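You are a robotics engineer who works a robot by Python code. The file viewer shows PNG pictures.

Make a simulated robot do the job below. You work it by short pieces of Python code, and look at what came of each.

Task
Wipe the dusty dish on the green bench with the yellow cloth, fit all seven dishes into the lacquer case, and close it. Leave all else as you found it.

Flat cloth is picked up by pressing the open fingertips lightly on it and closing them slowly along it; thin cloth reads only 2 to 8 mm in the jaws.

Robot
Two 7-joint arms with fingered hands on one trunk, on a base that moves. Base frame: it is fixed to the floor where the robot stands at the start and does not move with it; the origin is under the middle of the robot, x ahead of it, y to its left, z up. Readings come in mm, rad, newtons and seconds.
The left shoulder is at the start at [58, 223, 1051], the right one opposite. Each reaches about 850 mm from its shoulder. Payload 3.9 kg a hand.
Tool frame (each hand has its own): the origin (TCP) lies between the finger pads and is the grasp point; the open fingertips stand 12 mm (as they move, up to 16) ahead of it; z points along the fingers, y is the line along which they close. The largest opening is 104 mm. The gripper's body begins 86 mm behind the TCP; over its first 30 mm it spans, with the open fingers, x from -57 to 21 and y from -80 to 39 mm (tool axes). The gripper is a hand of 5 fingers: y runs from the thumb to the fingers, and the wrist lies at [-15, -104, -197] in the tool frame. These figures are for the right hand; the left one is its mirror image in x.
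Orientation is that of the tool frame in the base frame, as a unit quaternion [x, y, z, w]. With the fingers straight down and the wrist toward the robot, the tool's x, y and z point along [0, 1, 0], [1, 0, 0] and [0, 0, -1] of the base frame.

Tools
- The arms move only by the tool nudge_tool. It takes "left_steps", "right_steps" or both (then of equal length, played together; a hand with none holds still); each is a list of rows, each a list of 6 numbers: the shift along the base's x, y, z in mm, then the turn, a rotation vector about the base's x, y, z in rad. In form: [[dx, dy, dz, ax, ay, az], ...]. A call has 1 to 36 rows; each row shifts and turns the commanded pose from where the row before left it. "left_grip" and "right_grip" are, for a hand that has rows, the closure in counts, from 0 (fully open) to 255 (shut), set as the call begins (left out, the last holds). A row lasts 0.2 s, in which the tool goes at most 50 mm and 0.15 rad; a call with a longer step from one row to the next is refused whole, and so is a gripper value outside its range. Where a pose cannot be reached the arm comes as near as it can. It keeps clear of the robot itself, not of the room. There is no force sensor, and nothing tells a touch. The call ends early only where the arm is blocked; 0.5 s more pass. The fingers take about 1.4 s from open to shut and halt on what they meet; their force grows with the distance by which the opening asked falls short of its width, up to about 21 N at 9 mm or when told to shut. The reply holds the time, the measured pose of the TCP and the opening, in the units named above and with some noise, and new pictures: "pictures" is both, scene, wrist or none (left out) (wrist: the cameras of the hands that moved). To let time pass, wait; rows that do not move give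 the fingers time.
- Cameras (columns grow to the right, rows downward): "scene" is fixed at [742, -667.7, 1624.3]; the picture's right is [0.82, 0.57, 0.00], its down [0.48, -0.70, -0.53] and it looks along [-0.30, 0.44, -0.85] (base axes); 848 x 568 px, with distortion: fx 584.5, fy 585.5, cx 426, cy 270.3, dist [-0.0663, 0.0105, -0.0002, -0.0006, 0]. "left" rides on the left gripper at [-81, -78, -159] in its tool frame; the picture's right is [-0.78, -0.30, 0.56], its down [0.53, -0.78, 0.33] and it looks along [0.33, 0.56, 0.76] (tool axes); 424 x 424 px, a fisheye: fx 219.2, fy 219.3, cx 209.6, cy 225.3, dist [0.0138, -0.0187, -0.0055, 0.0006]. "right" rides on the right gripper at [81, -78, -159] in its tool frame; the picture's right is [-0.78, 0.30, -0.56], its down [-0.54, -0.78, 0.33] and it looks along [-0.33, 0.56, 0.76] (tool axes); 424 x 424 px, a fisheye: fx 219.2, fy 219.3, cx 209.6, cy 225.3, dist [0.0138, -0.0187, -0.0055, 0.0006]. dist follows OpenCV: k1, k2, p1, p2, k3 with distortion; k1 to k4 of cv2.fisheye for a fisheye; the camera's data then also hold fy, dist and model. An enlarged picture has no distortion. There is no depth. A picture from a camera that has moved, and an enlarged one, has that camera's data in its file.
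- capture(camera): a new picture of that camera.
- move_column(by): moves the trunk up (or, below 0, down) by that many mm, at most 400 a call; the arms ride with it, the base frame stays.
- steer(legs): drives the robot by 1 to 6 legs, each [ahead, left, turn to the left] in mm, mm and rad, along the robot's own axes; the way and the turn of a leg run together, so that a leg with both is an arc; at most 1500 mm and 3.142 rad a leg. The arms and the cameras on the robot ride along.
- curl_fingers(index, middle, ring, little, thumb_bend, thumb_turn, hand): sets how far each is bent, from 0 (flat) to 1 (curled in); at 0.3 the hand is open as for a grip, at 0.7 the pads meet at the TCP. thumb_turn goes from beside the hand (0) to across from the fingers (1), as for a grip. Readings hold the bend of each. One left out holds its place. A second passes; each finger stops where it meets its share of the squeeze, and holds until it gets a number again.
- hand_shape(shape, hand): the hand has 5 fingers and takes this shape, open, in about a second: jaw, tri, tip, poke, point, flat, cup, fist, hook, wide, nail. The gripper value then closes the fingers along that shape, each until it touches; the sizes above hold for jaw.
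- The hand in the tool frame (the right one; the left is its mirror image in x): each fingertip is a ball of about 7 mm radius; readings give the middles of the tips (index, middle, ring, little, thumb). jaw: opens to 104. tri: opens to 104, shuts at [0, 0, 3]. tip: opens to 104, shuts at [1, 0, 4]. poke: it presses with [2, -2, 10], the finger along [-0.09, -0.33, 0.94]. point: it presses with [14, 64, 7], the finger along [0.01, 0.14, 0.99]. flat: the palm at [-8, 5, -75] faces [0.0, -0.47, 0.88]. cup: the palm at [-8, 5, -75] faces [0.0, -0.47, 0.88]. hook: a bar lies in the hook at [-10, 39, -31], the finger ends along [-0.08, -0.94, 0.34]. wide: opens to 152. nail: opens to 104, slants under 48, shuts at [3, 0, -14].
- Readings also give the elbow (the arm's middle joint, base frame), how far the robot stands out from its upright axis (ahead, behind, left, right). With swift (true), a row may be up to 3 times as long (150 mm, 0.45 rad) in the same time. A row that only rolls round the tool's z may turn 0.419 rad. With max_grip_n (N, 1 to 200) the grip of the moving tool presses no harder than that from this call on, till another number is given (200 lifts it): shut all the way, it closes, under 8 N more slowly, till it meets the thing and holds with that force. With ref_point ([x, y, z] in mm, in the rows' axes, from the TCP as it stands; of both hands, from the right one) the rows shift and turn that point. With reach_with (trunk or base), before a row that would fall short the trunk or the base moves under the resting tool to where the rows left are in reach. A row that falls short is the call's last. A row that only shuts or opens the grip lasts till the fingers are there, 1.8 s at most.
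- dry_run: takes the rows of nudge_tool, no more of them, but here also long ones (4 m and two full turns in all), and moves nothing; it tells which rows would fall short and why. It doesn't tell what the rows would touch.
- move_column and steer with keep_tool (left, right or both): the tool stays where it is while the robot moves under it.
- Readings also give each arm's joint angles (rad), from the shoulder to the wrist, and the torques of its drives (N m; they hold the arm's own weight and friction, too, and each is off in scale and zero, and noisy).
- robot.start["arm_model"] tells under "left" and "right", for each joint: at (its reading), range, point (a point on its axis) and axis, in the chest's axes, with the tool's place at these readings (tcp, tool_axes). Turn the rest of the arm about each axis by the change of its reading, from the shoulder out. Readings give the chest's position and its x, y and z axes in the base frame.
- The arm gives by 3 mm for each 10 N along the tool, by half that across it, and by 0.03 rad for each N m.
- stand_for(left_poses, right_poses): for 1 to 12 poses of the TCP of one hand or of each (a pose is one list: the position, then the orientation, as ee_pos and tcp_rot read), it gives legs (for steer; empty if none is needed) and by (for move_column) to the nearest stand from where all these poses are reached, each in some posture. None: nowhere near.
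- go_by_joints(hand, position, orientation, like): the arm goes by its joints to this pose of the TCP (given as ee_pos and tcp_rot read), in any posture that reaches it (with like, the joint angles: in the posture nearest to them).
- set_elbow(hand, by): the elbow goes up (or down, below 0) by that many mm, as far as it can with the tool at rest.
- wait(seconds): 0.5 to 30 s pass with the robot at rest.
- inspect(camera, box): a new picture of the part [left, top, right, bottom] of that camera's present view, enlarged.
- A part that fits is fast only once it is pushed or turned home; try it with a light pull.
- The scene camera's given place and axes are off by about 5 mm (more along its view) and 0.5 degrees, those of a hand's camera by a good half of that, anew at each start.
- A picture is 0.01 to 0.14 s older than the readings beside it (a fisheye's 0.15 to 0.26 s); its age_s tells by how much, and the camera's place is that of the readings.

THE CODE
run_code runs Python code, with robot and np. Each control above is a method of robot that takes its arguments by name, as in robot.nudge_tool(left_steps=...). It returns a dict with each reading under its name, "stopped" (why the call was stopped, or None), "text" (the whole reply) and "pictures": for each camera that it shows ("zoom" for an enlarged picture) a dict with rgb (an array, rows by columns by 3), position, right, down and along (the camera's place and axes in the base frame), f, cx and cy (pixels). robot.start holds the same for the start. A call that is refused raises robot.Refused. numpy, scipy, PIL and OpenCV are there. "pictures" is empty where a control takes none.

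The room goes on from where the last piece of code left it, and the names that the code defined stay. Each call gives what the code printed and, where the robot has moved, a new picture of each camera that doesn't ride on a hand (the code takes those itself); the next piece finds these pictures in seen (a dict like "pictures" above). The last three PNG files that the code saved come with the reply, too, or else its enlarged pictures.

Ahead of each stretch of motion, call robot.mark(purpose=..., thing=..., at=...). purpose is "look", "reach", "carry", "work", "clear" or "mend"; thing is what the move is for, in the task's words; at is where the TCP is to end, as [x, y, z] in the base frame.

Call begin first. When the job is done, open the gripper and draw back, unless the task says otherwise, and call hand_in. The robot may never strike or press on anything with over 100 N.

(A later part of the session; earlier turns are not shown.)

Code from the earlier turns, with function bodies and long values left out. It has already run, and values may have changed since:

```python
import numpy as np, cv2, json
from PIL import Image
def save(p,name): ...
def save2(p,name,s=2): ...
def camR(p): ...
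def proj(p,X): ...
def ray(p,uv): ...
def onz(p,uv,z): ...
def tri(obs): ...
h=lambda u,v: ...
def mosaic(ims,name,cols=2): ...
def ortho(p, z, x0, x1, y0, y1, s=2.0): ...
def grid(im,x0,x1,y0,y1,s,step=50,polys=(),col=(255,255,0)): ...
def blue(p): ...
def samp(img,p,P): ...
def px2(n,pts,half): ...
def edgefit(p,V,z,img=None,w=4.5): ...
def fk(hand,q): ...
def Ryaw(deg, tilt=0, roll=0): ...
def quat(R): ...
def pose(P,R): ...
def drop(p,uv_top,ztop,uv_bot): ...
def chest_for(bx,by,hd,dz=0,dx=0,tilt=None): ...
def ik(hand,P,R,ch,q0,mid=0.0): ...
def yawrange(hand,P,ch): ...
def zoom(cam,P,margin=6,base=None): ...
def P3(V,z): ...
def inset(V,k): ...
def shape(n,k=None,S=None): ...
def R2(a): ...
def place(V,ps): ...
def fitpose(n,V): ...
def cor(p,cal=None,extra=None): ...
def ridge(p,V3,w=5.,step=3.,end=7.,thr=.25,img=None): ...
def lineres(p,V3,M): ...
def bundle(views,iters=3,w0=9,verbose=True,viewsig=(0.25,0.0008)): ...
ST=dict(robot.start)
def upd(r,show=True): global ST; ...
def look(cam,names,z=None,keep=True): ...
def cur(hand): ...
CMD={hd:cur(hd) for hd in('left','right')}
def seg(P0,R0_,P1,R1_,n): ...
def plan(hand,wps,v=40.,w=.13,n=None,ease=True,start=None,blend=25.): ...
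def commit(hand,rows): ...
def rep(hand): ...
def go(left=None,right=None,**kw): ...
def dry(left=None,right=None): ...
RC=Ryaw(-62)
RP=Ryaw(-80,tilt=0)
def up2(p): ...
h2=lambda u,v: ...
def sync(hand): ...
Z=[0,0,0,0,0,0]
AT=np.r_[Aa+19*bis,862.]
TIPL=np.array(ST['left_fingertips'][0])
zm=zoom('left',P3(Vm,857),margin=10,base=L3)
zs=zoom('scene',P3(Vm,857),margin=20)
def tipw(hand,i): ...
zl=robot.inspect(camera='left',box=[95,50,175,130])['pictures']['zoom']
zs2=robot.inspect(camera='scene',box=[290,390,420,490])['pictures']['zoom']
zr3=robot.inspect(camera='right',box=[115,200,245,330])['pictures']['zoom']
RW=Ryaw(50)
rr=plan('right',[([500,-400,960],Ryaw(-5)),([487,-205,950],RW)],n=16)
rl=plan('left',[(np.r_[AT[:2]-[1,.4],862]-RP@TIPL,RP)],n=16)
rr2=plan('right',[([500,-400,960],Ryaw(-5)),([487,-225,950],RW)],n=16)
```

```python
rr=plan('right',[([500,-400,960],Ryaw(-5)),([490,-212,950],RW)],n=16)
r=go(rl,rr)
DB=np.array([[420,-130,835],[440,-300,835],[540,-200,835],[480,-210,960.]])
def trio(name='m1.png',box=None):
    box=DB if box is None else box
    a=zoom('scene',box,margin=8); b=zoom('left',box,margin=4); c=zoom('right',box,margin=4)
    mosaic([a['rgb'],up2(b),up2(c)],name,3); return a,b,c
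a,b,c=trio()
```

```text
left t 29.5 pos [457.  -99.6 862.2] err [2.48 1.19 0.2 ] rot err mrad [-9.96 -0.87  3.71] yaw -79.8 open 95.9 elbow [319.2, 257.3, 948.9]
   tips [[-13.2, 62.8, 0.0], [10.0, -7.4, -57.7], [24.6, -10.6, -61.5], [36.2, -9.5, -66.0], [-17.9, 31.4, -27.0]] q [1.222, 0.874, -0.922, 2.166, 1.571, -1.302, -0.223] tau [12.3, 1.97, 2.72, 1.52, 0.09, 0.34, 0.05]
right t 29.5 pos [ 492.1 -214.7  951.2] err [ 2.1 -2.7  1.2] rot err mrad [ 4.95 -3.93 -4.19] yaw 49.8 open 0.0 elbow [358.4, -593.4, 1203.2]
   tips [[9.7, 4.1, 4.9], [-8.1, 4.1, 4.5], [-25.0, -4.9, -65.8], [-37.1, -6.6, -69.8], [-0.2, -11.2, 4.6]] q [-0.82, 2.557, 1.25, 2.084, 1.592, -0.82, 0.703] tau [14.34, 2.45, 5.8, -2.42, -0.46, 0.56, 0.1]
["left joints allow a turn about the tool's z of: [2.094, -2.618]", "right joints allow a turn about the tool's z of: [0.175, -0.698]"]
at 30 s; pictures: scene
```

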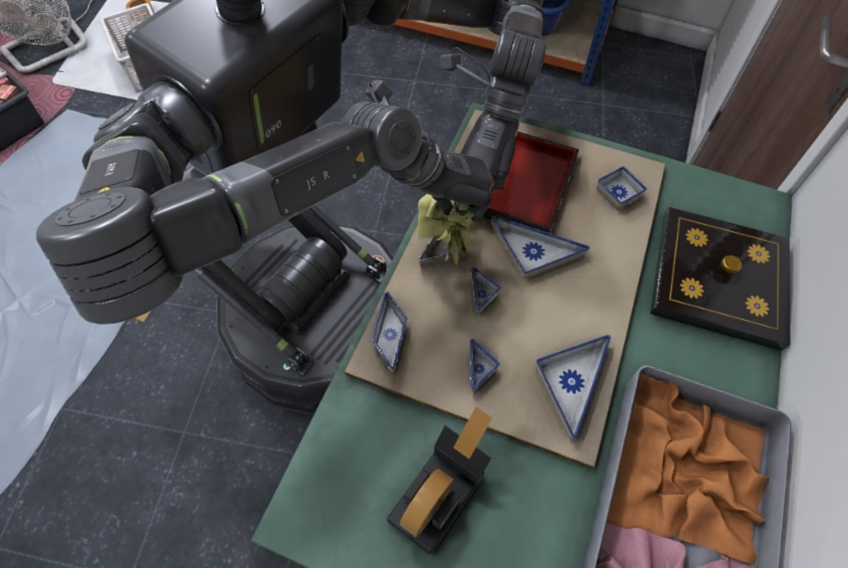

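```python
def trio(box=None):
    box=DB if box is None else box
    a=zoom('scene',box,margin=8); b=zoom('left',box,margin=4); c=zoom('right',box,margin=4)
    mosaic([a['rgb'],up2(b),up2(c)],'t.png',3); Image.open('t.png').resize((1908,636),Image.LANCZOS).save('trio.png'); return a,b,c
a=zoom('scene',DB,margin=8); b=zoom('left',DB,margin=4); c=zoom('right',DB,margin=4)
save(a,'c1.png'); save2(b,'c2.png'); save2(c,'c3.png')
```

```text
at 30 s; pictures: c1.png, c2.png, c3.png
```

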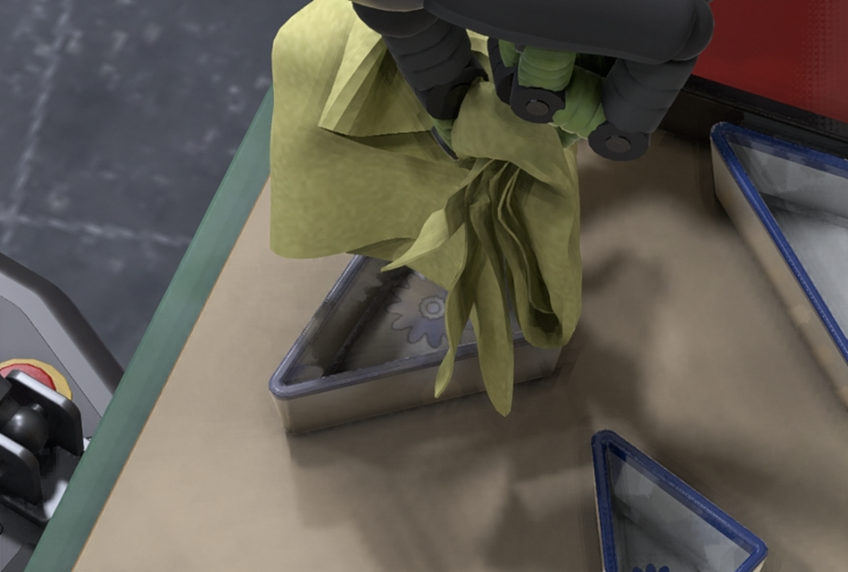

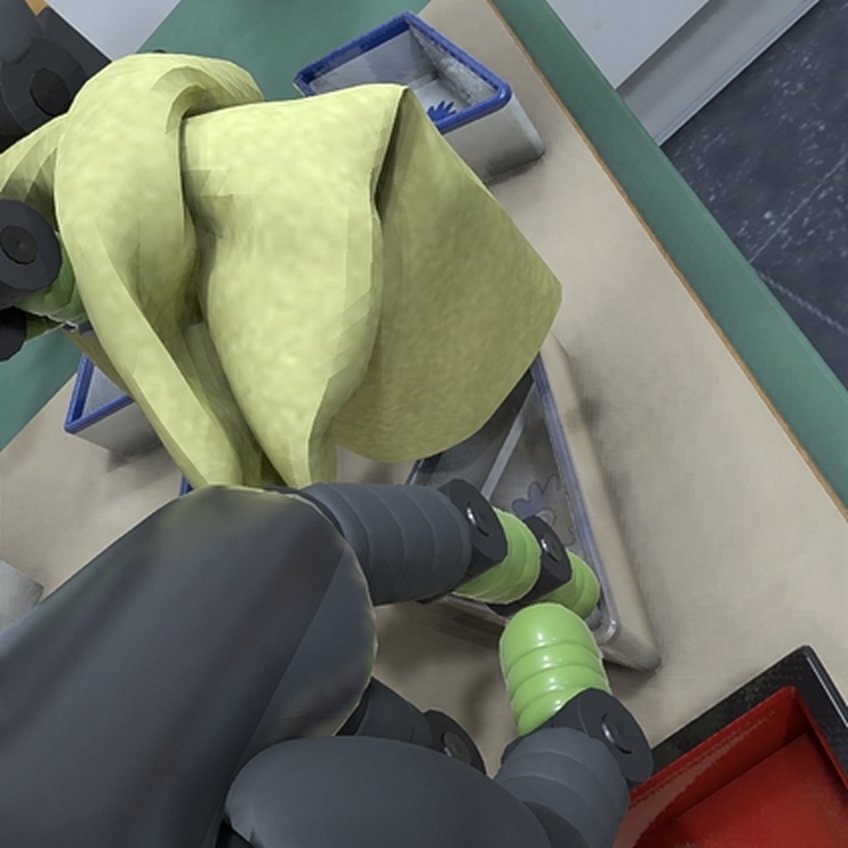

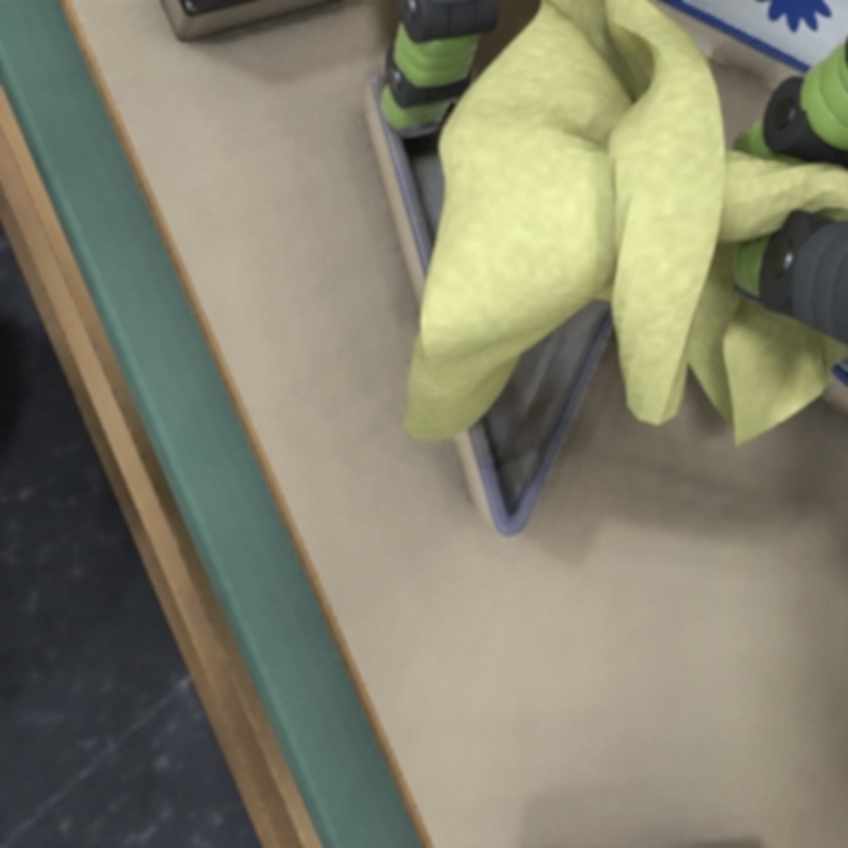

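```python
robot.mark(purpose='work',thing='dusty dish',at=[472,-212,866])
RW=Ryaw(57)
rr=plan('right',[([478,-210,905],Ryaw(54)),([470,-211,868],RW)],v=20,n=6)
rl=[[0,0,-2.5,0,0,0]]+[Z]*5
print(robot.dry_run(left_steps=rl,right_steps=rr)['text'])
```

```text
every row is in reach
left fingertips at the last pose, as now bent (base frame): [[453.0, -165.0, 859.0], [465.0, -92.0, 917.0], [479.0, -86.0, 921.0], [491.0, -84.0, 925.0], [444.0, -134.0, 886.0]]
right fingertips at the last pose, as now bent (base frame): [[466.0, -204.0, 864.0], [480.0, -213.0, 865.0], [489.0, -230.0, 935.0], [498.0, -238.0, 939.0], [465.0, -221.0, 865.0]]
at 30 s; pictures: scene
```

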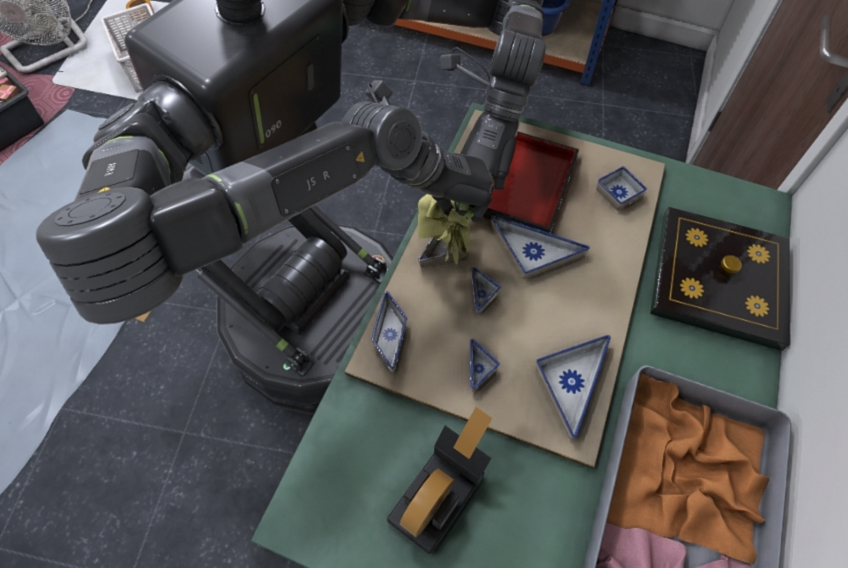

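```python
r=go(rl,rr)
DB=np.array([[410,-130,835],[430,-300,835],[550,-200,835],[480,-210,900.]])
def three(box=None):
    box=DB if box is None else box
    a=zoom('scene',box,margin=8); b=zoom('left',box,margin=4); c=zoom('right',box,margin=4)
    save(a,'c1.png'); save2(b,'c2.png'); save2(c,'c3.png'); return a,b,c
a,b,c=three()
```

```text
left t 31.5 pos [ 455.  -100.1  860.3] err [0.48 0.69 0.8 ] rot err mrad [-20.1    0.25   3.71] yaw -79.8 open 0.1 elbow [320.9, 261.0, 946.3]
   tips [[-14.4, 62.8, 0.0], [10.0, -7.4, -57.7], [24.6, -10.6, -61.5], [36.2, -9.5, -66.0], [-17.9, 31.4, -27.0]] q [1.218, 0.878, -0.916, 2.168, 1.576, -1.297, -0.229] tau [10.37, 2.23, 2.15, 1.19, -0.12, 0.02, -0.02]
right t 31.5 pos [ 471.9 -212.2  869.4] err [ 1.9 -1.2  1.4] rot err mrad [ 2.7  -4.97 -1.79] yaw 56.9 open 0.0 elbow [378.4, -593.6, 1160.1]
   tips [[9.7, 4.1, 4.9], [-8.1, 4.1, 4.5], [-25.0, -4.9, -65.8], [-37.1, -6.6, -69.8], [0.7, -11.1, 3.8]] q [-0.967, 2.559, 1.159, 2.173, 1.332, -0.702, 0.756] tau [12.62, 2.37, 4.92, -0.72, -0.39, 0.22, 0.07]
["left joints allow a turn about the tool's z of: [3.142, -2.618]", "right joints allow a turn about the tool's z of: [0.175, -0.698]"]
at 32 s; pictures: scene, c1.png, c2.png, c3.png
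```

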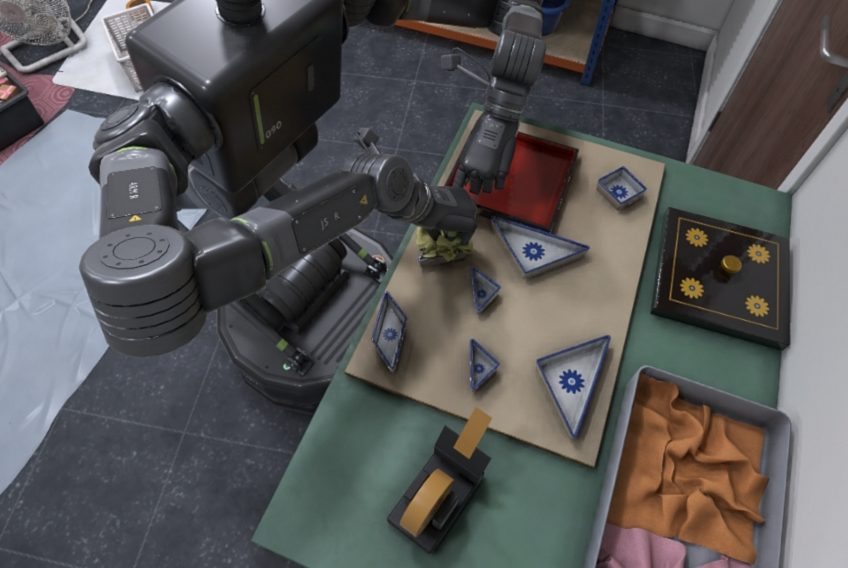

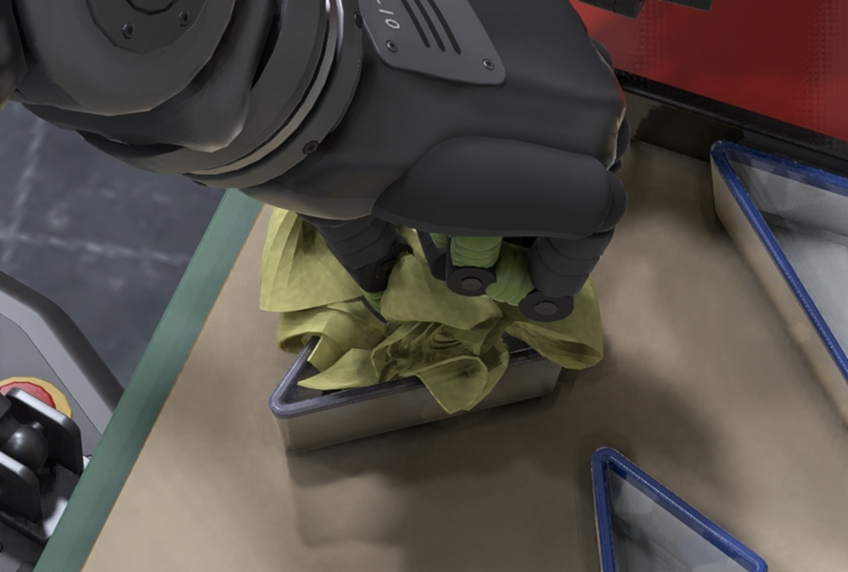

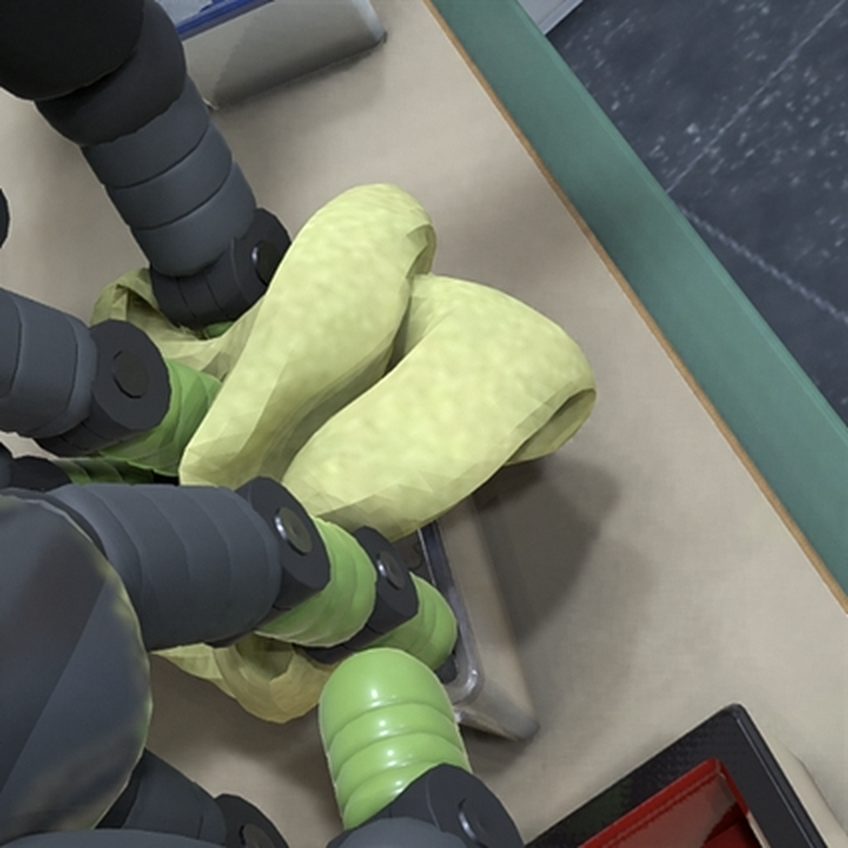

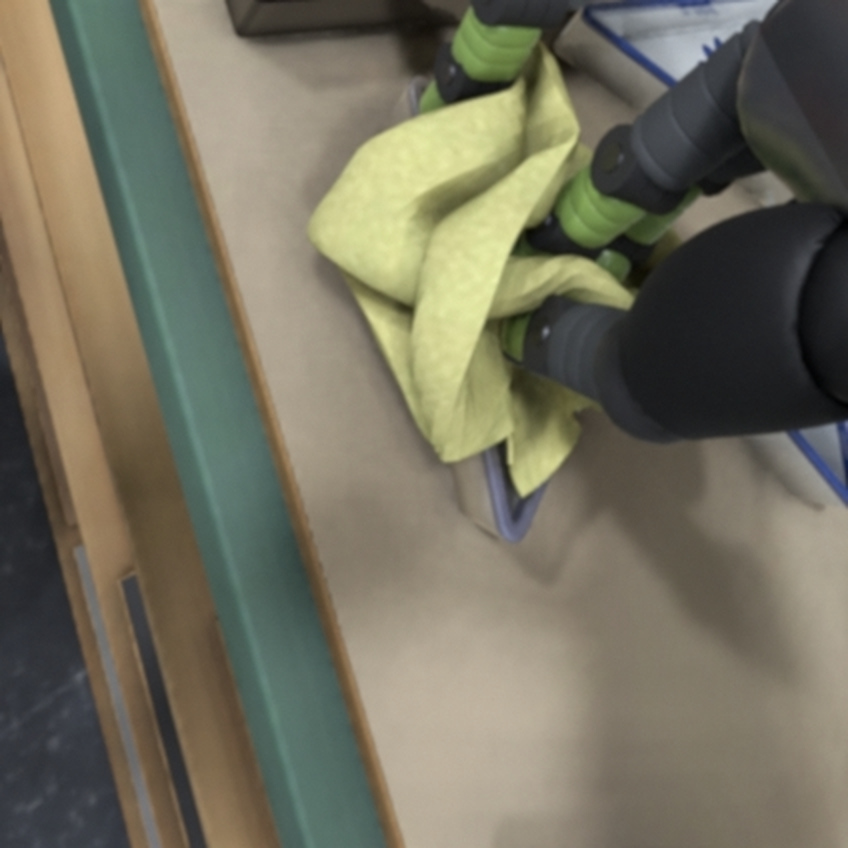

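```python
def rows_from(hand,pts):
    P=CMD[hand][0].copy(); rows=[]
    for q in pts: q=np.array(q,float); rows.append(np.r_[q-P,0,0,0].tolist()); P=q
    return rows
c0=np.array([470.5,-210.]); hy=np.array([.08,-.997]); hn=np.array([.997,.08])
pts=[]
for k in range(1,19):
    a=k*2*np.pi/6; pts.append(np.r_[c0+hy*11*np.sin(a)+hn*(6*np.cos(a)+1),863])
for k in range(1,17):
    a=k*2*np.pi/8; pts.append(np.r_[c0+hy*(22*np.sin(a)+10*min(1,k/2))+hn*(12*np.cos(a)+2),873 if k>1 else 871])
rr=rows_from('right',pts)
t=robot.dry_run(right_steps=rr)['text']; print(t)
if t.startswith('every'):
    r=go(right=rr); a,b,c=three()
```

```text
every row is in reach
right fingertips at the last pose, as now bent (base frame): [[481.0, -212.0, 869.0], [495.0, -221.0, 870.0], [504.0, -238.0, 940.0], [514.0, -246.0, 944.0], [479.0, -229.0, 870.0]]
right t 39.0 pos [ 485.4 -220.5  875.6] err [ 0.14 -1.65  2.6 ] rot err mrad [ 3.83 -1.14 -1.79] yaw 56.9 open 0.0 elbow [380.4, -606.9, 1141.7]
   tips [[9.7, 4.1, 4.9], [-8.1, 4.1, 4.5], [-25.0, -4.9, -65.8], [-37.1, -6.6, -69.8], [0.2, -10.1, 3.9]] q [-1.058, 2.517, 1.243, 2.126, 1.372, -0.759, 0.641] tau [14.22, 2.19, 5.72, -1.44, -0.35, 0.15, -0.03]
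["right joints allow a turn about the tool's z of: [0.349, -0.698]"]
at 39 s; pictures: scene, c1.png, c2.png, c3.png
```

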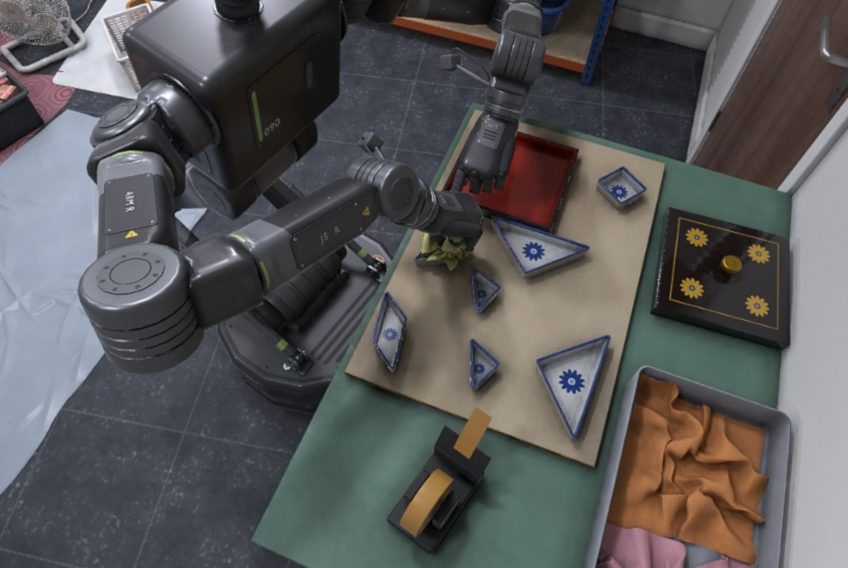

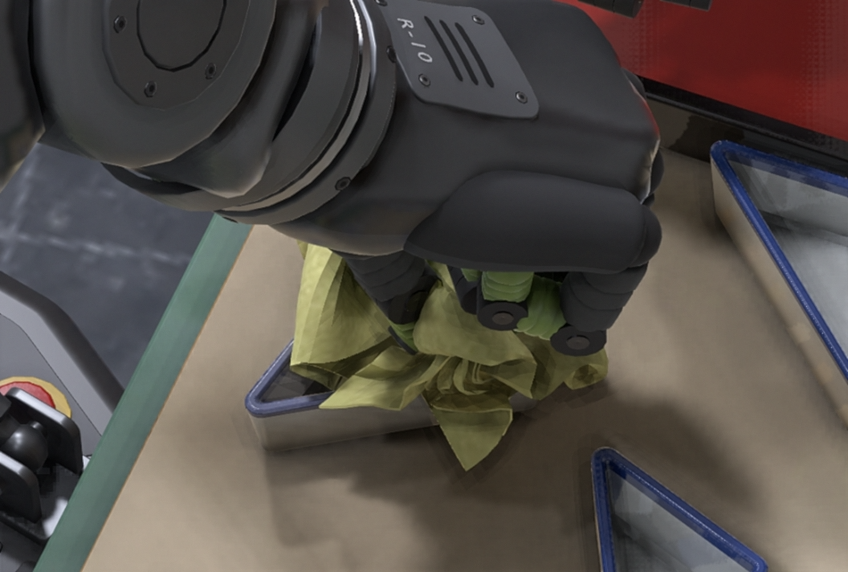

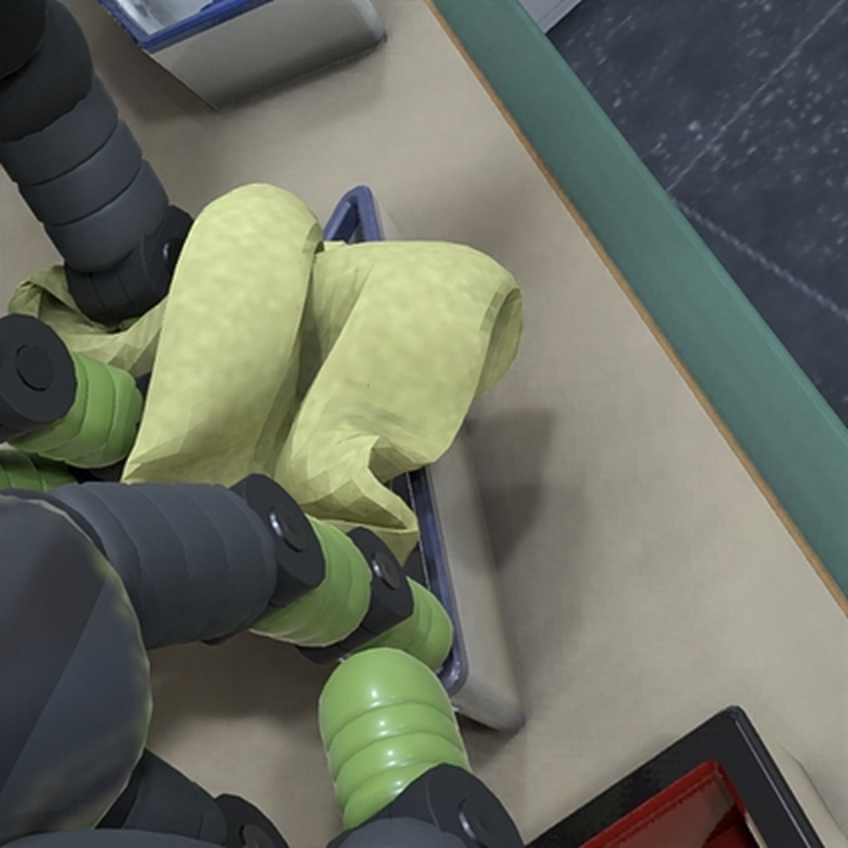

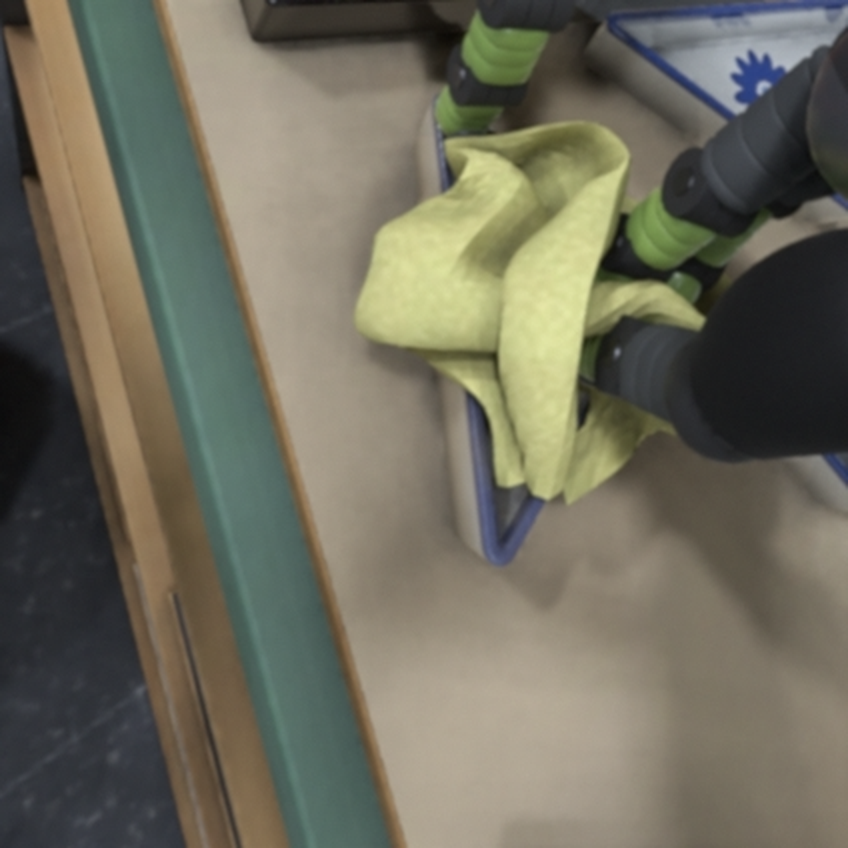

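```python
def rimblue(p,box):
    im=np.asarray(p['rgb']).astype(float)[box[1]:box[3],box[0]:box[2]].reshape(-1,3); bl=(im[:,2]-im[:,0])/(im.mean(1)+1); k=np.argsort(-bl)[:int(.12*len(bl))]; return im[k].mean(0).round(0),bl[k].mean().round(2)
print('B',rimblue(a,(235,360,320,425)),'s1',rimblue(a,(585,440,670,505)),'left A',rimblue(b,(205,240,240,350)))
c0=np.array([467.,-211.]); hy=np.array([.0,-1]); hn=np.array([1,.0])
pts=[]
for k in range(1,17):
    an=k*2*np.pi/8; pts.append(np.r_[c0+hy*(22*np.sin(an)+10)+hn*(11*np.cos(an)+3),872])
for k in range(1,19):
    an=k*2*np.pi/6; pts.append(np.r_[c0+hy*12*np.sin(an)+hn*(6*np.cos(an)+2),864 if k>1 else 868])
rr=rows_from('right',pts)
t=robot.dry_run(right_steps=rr)['text']; print(t)
if t.startswith('every'):
    r=go(right=rr); a,b,c=three()
    print('B',rimblue(a,(235,360,320,425)),'s1',rimblue(a,(585,440,670,505)),'left A',rimblue(b,(205,240,240,350)))
```

```text
B (array([ 83.,  87., 112.]), np.float64(0.3)) s1 (array([23., 30., 55.]), np.float64(0.97)) left A (array([55., 59., 79.]), np.float64(0.37))
every row is in reach
right fingertips at the last pose, as now bent (base frame): [[471.0, -204.0, 860.0], [485.0, -213.0, 861.0], [494.0, -230.0, 931.0], [503.0, -238.0, 935.0], [470.0, -220.0, 861.0]]
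right t 46.2 pos [ 473.9 -212.6  865.6] err [-1.1 -1.6  1.6] rot err mrad [ 2.7  -4.97 -1.79] yaw 56.9 open 0.0 elbow [385.0, -604.3, 1135.5]
   tips [[9.7, 4.1, 4.9], [-8.1, 4.1, 4.5], [-25.0, -4.9, -65.8], [-37.1, -6.6, -69.8], [0.2, -10.1, 3.9]] q [-1.068, 2.532, 1.255, 2.164, 1.307, -0.78, 0.719] tau [13.83, 1.58, 6.0, -1.15, -0.48, 0.35, 0.04]
["right joints allow a turn about the tool's z of: [0.175, -0.698]"]
B (array([ 56.,  67., 109.]), np.float64(0.68)) s1 (array([29., 38., 69.]), np.float64(0.95)) left A (array([27., 39., 76.]), np.float64(1.06))
at 46 s; pictures: scene, c1.png, c2.png, c3.png
```

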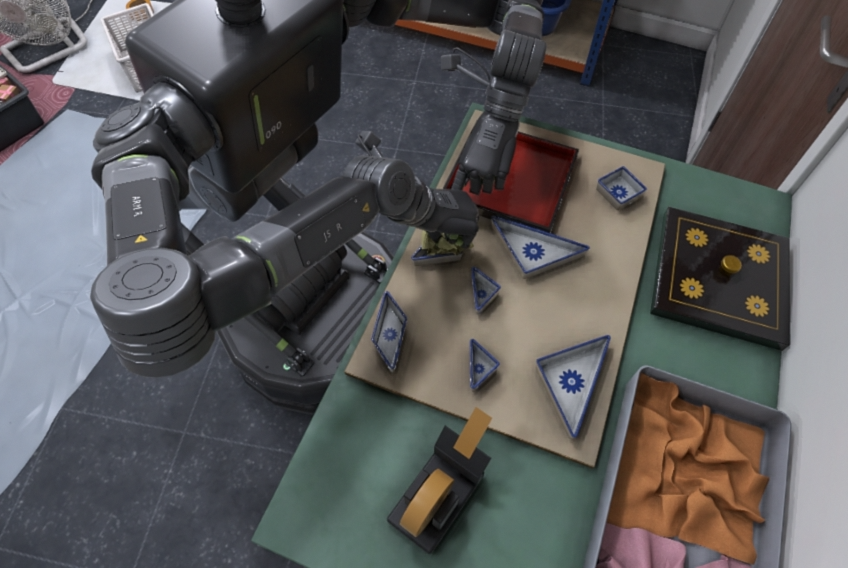

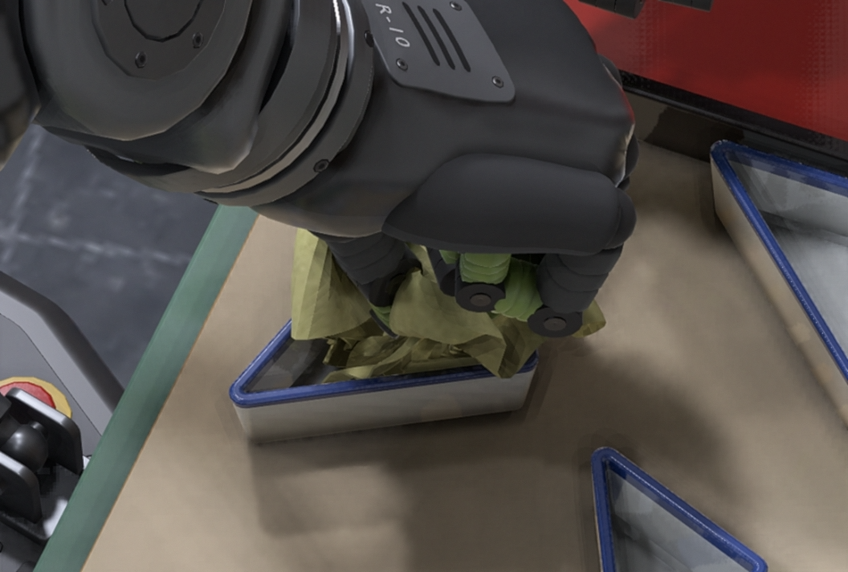

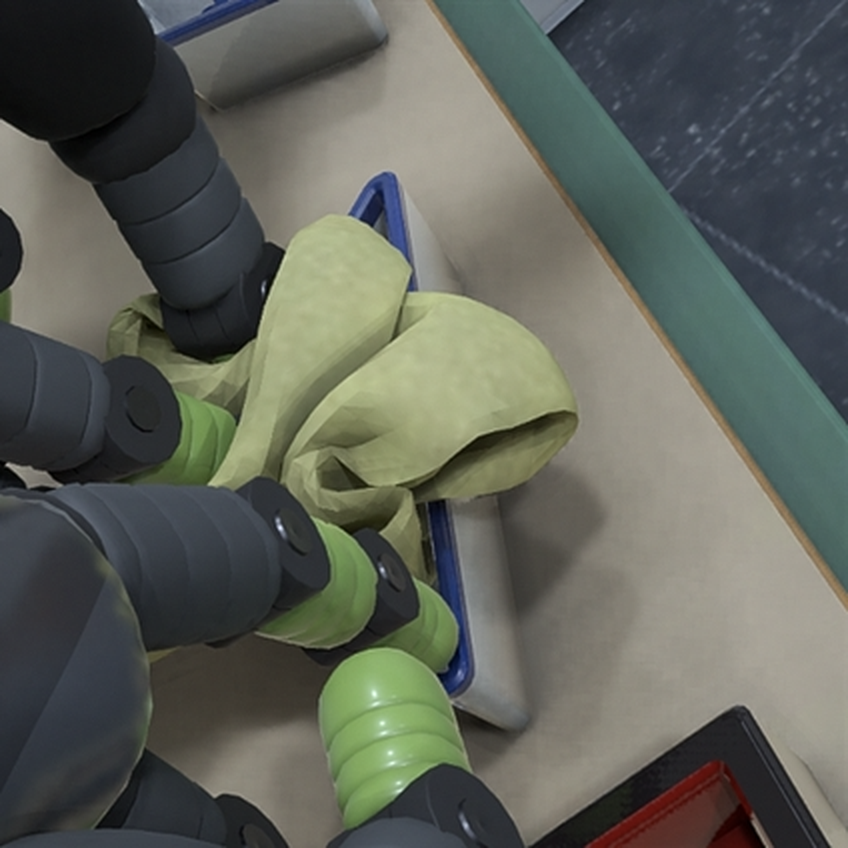

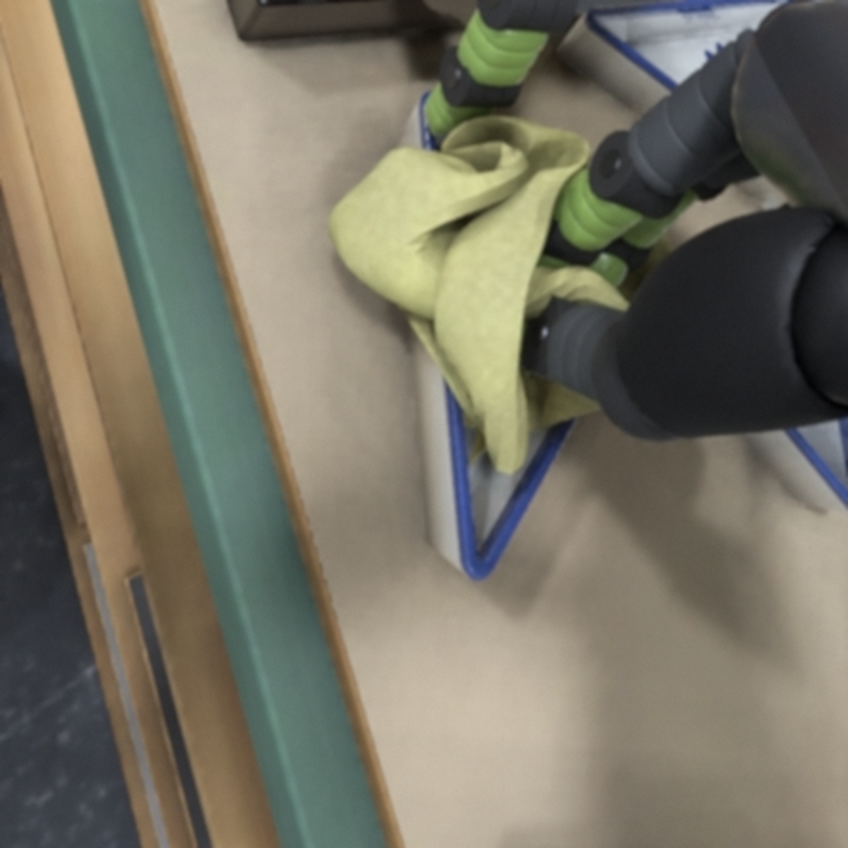

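```python
b_prev=b
c0=np.array([465.,-212.])
pts=[]
for k in range(1,15):
    an=k*2*np.pi/7; pts.append(np.r_[c0+hy*(17*np.sin(an)+6)+hn*(7*np.cos(an)+2),867])
rr=rows_from('right',pts)
t=robot.dry_run(right_steps=rr)['text']; print(t)
if t.startswith('every'):
    r=go(right=rr); a,b,c=three()
    for p in(b_prev,b): print('left A',rimblue(p,(205,240,240,350)),'left B',rimblue(p,(172,82,210,125)),'par',rimblue(p,(75,0,135,25)))
```

```text
every row is in reach
right fingertips at the last pose, as now bent (base frame): [[470.0, -211.0, 863.0], [484.0, -220.0, 864.0], [493.0, -237.0, 934.0], [502.0, -245.0, 938.0], [469.0, -227.0, 864.0]]
right t 49.4 pos [ 475.  -218.8  868. ] err [ 1.  -0.8  1. ] rot err mrad [ 3.27 -3.05 -1.79] yaw 56.9 open 0.0 elbow [380.3, -603.0, 1147.5]
   tips [[9.7, 4.1, 4.9], [-8.1, 4.1, 4.5], [-25.0, -4.9, -65.8], [-37.1, -6.6, -69.8], [0.2, -10.1, 3.9]] q [-1.031, 2.524, 1.206, 2.166, 1.326, -0.738, 0.707] tau [14.58, 1.16, 5.71, -0.96, -0.42, 0.2, -0.01]
["right joints allow a turn about the tool's z of: [0.349, -0.698]"]
left A (array([27., 39., 76.]), np.float64(1.06)) left B (array([ 44.,  57., 103.]), np.float64(0.89)) par (array([36., 48., 87.]), np.float64(0.87))
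left A (array([28., 39., 74.]), np.float64(0.97)) left B (array([ 45.,  57., 102.]), np.float64(0.85)) par (array([38., 50., 87.]), np.float64(0.83))
at 49 s; pictures: scene, c1.png, c2.png, c3.png
```

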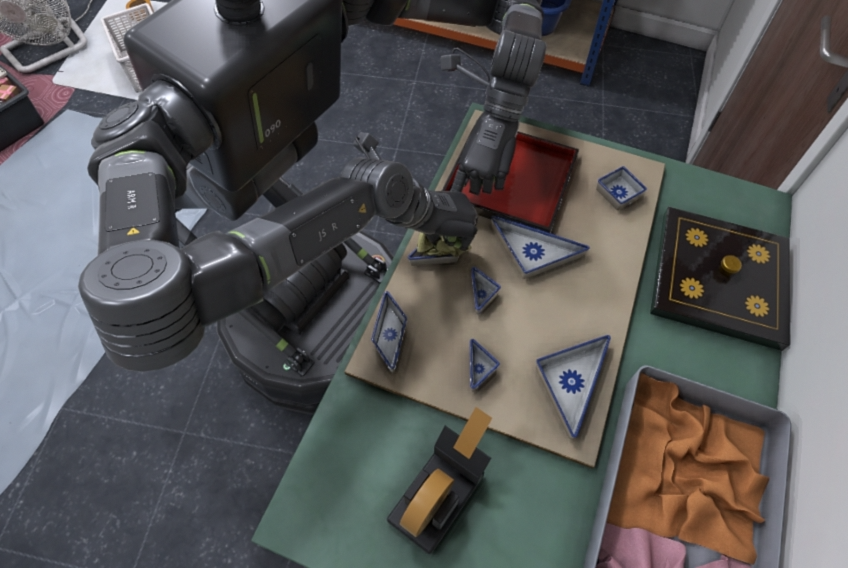

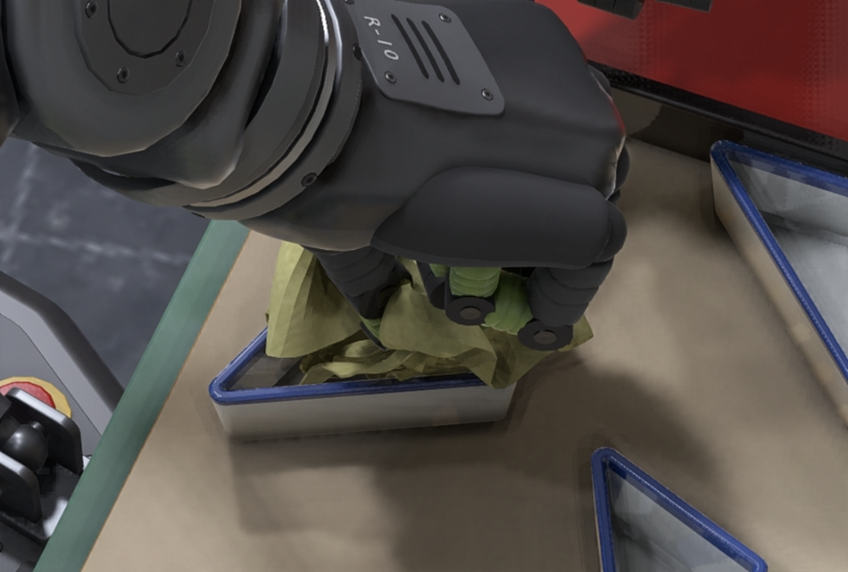

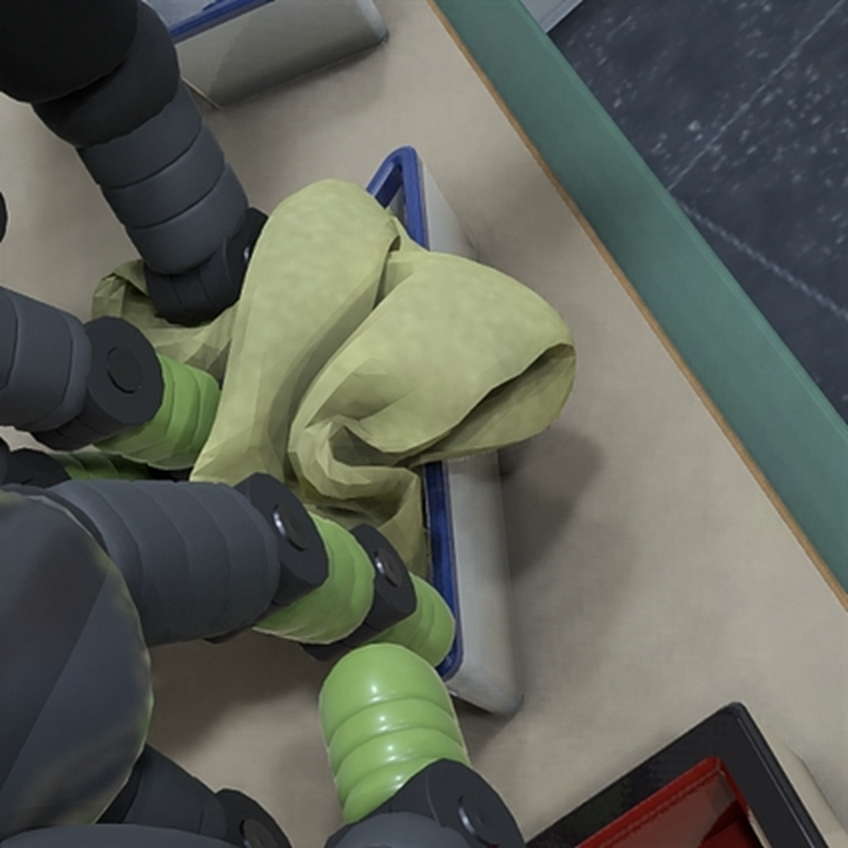

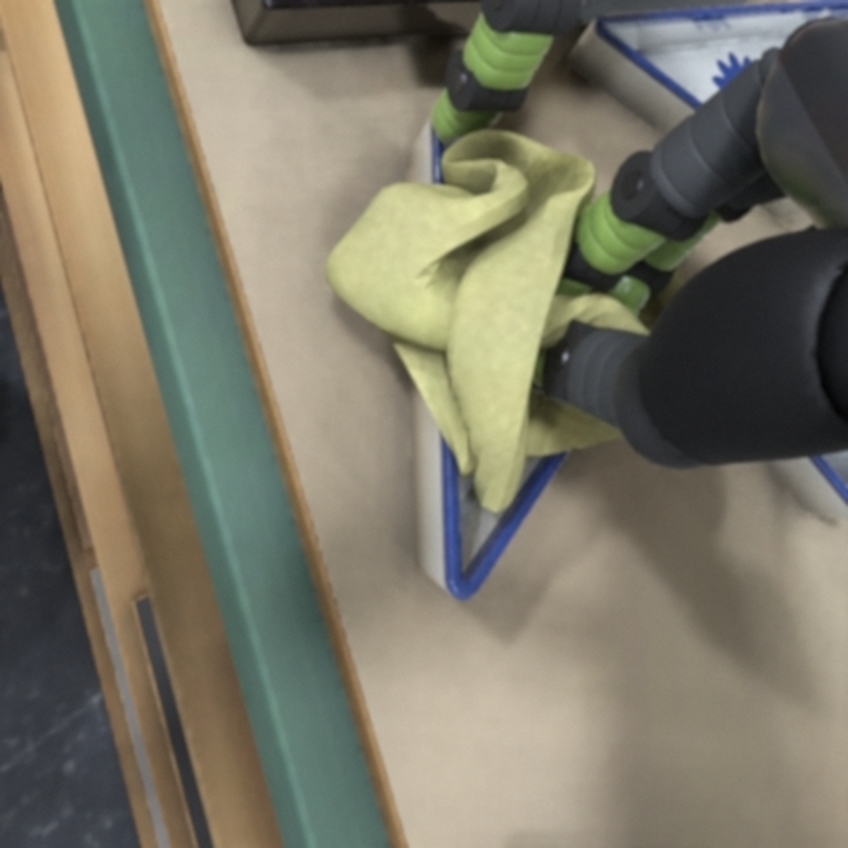

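```python
robot.mark(purpose='carry',thing='yellow cloth',at=[578,-586,845])
rr=plan('right',[([474,-222,910],RW),([486,-240,958],Ryaw(50)),([505,-400,960],Ryaw(-5)),([552,-545,945],RC)],v=42,w=.14)
t=robot.dry_run(right_steps=rr)['text']; print(len(rr),t)
if t.startswith('every'):
    r=go(right=rr)
    a=zoom('scene',DB,margin=8); save(a,'c1.png'); b=zoom('left',DB,margin=4); save2(b,'c2.png')
    zl=robot.inspect(camera='left',box=[95,50,175,130])['pictures']['zoom']; R3=robot.capture(camera='right')['pictures']['right']; mosaic([up2(zl),up2(R3)],'c3.png')
```

```text
18 every row is in reach
right fingertips at the last pose, as now bent (base frame): [[563.0, -545.0, 941.0], [548.0, -553.0, 942.0], [528.0, -552.0, 1012.0], [517.0, -557.0, 1016.0], [549.0, -536.0, 942.0]]
right t 53.9 pos [ 552.7 -547.4  947.4] err [ 0.7 -2.4  2.4] rot err mrad [-5.34 -3.39 -1.65] yaw -62.1 open 0.0 elbow [283.1, -681.3, 1185.6]
   tips [[9.7, 4.1, 4.9], [-7.3, 5.0, 4.3], [-25.0, -4.9, -65.8], [-37.1, -6.6, -69.8], [-0.1, -10.4, 4.0]] q [-0.651, 2.231, 0.939, 1.965, 1.372, -1.672, 1.979] tau [12.72, 6.73, 5.69, -1.49, -0.76, -0.27, 0.06]
["right joints allow a turn about the tool's z of: [1.396, -4.189]"]
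at 56 s; pictures: scene, c1.png, c2.png, c3.png
```

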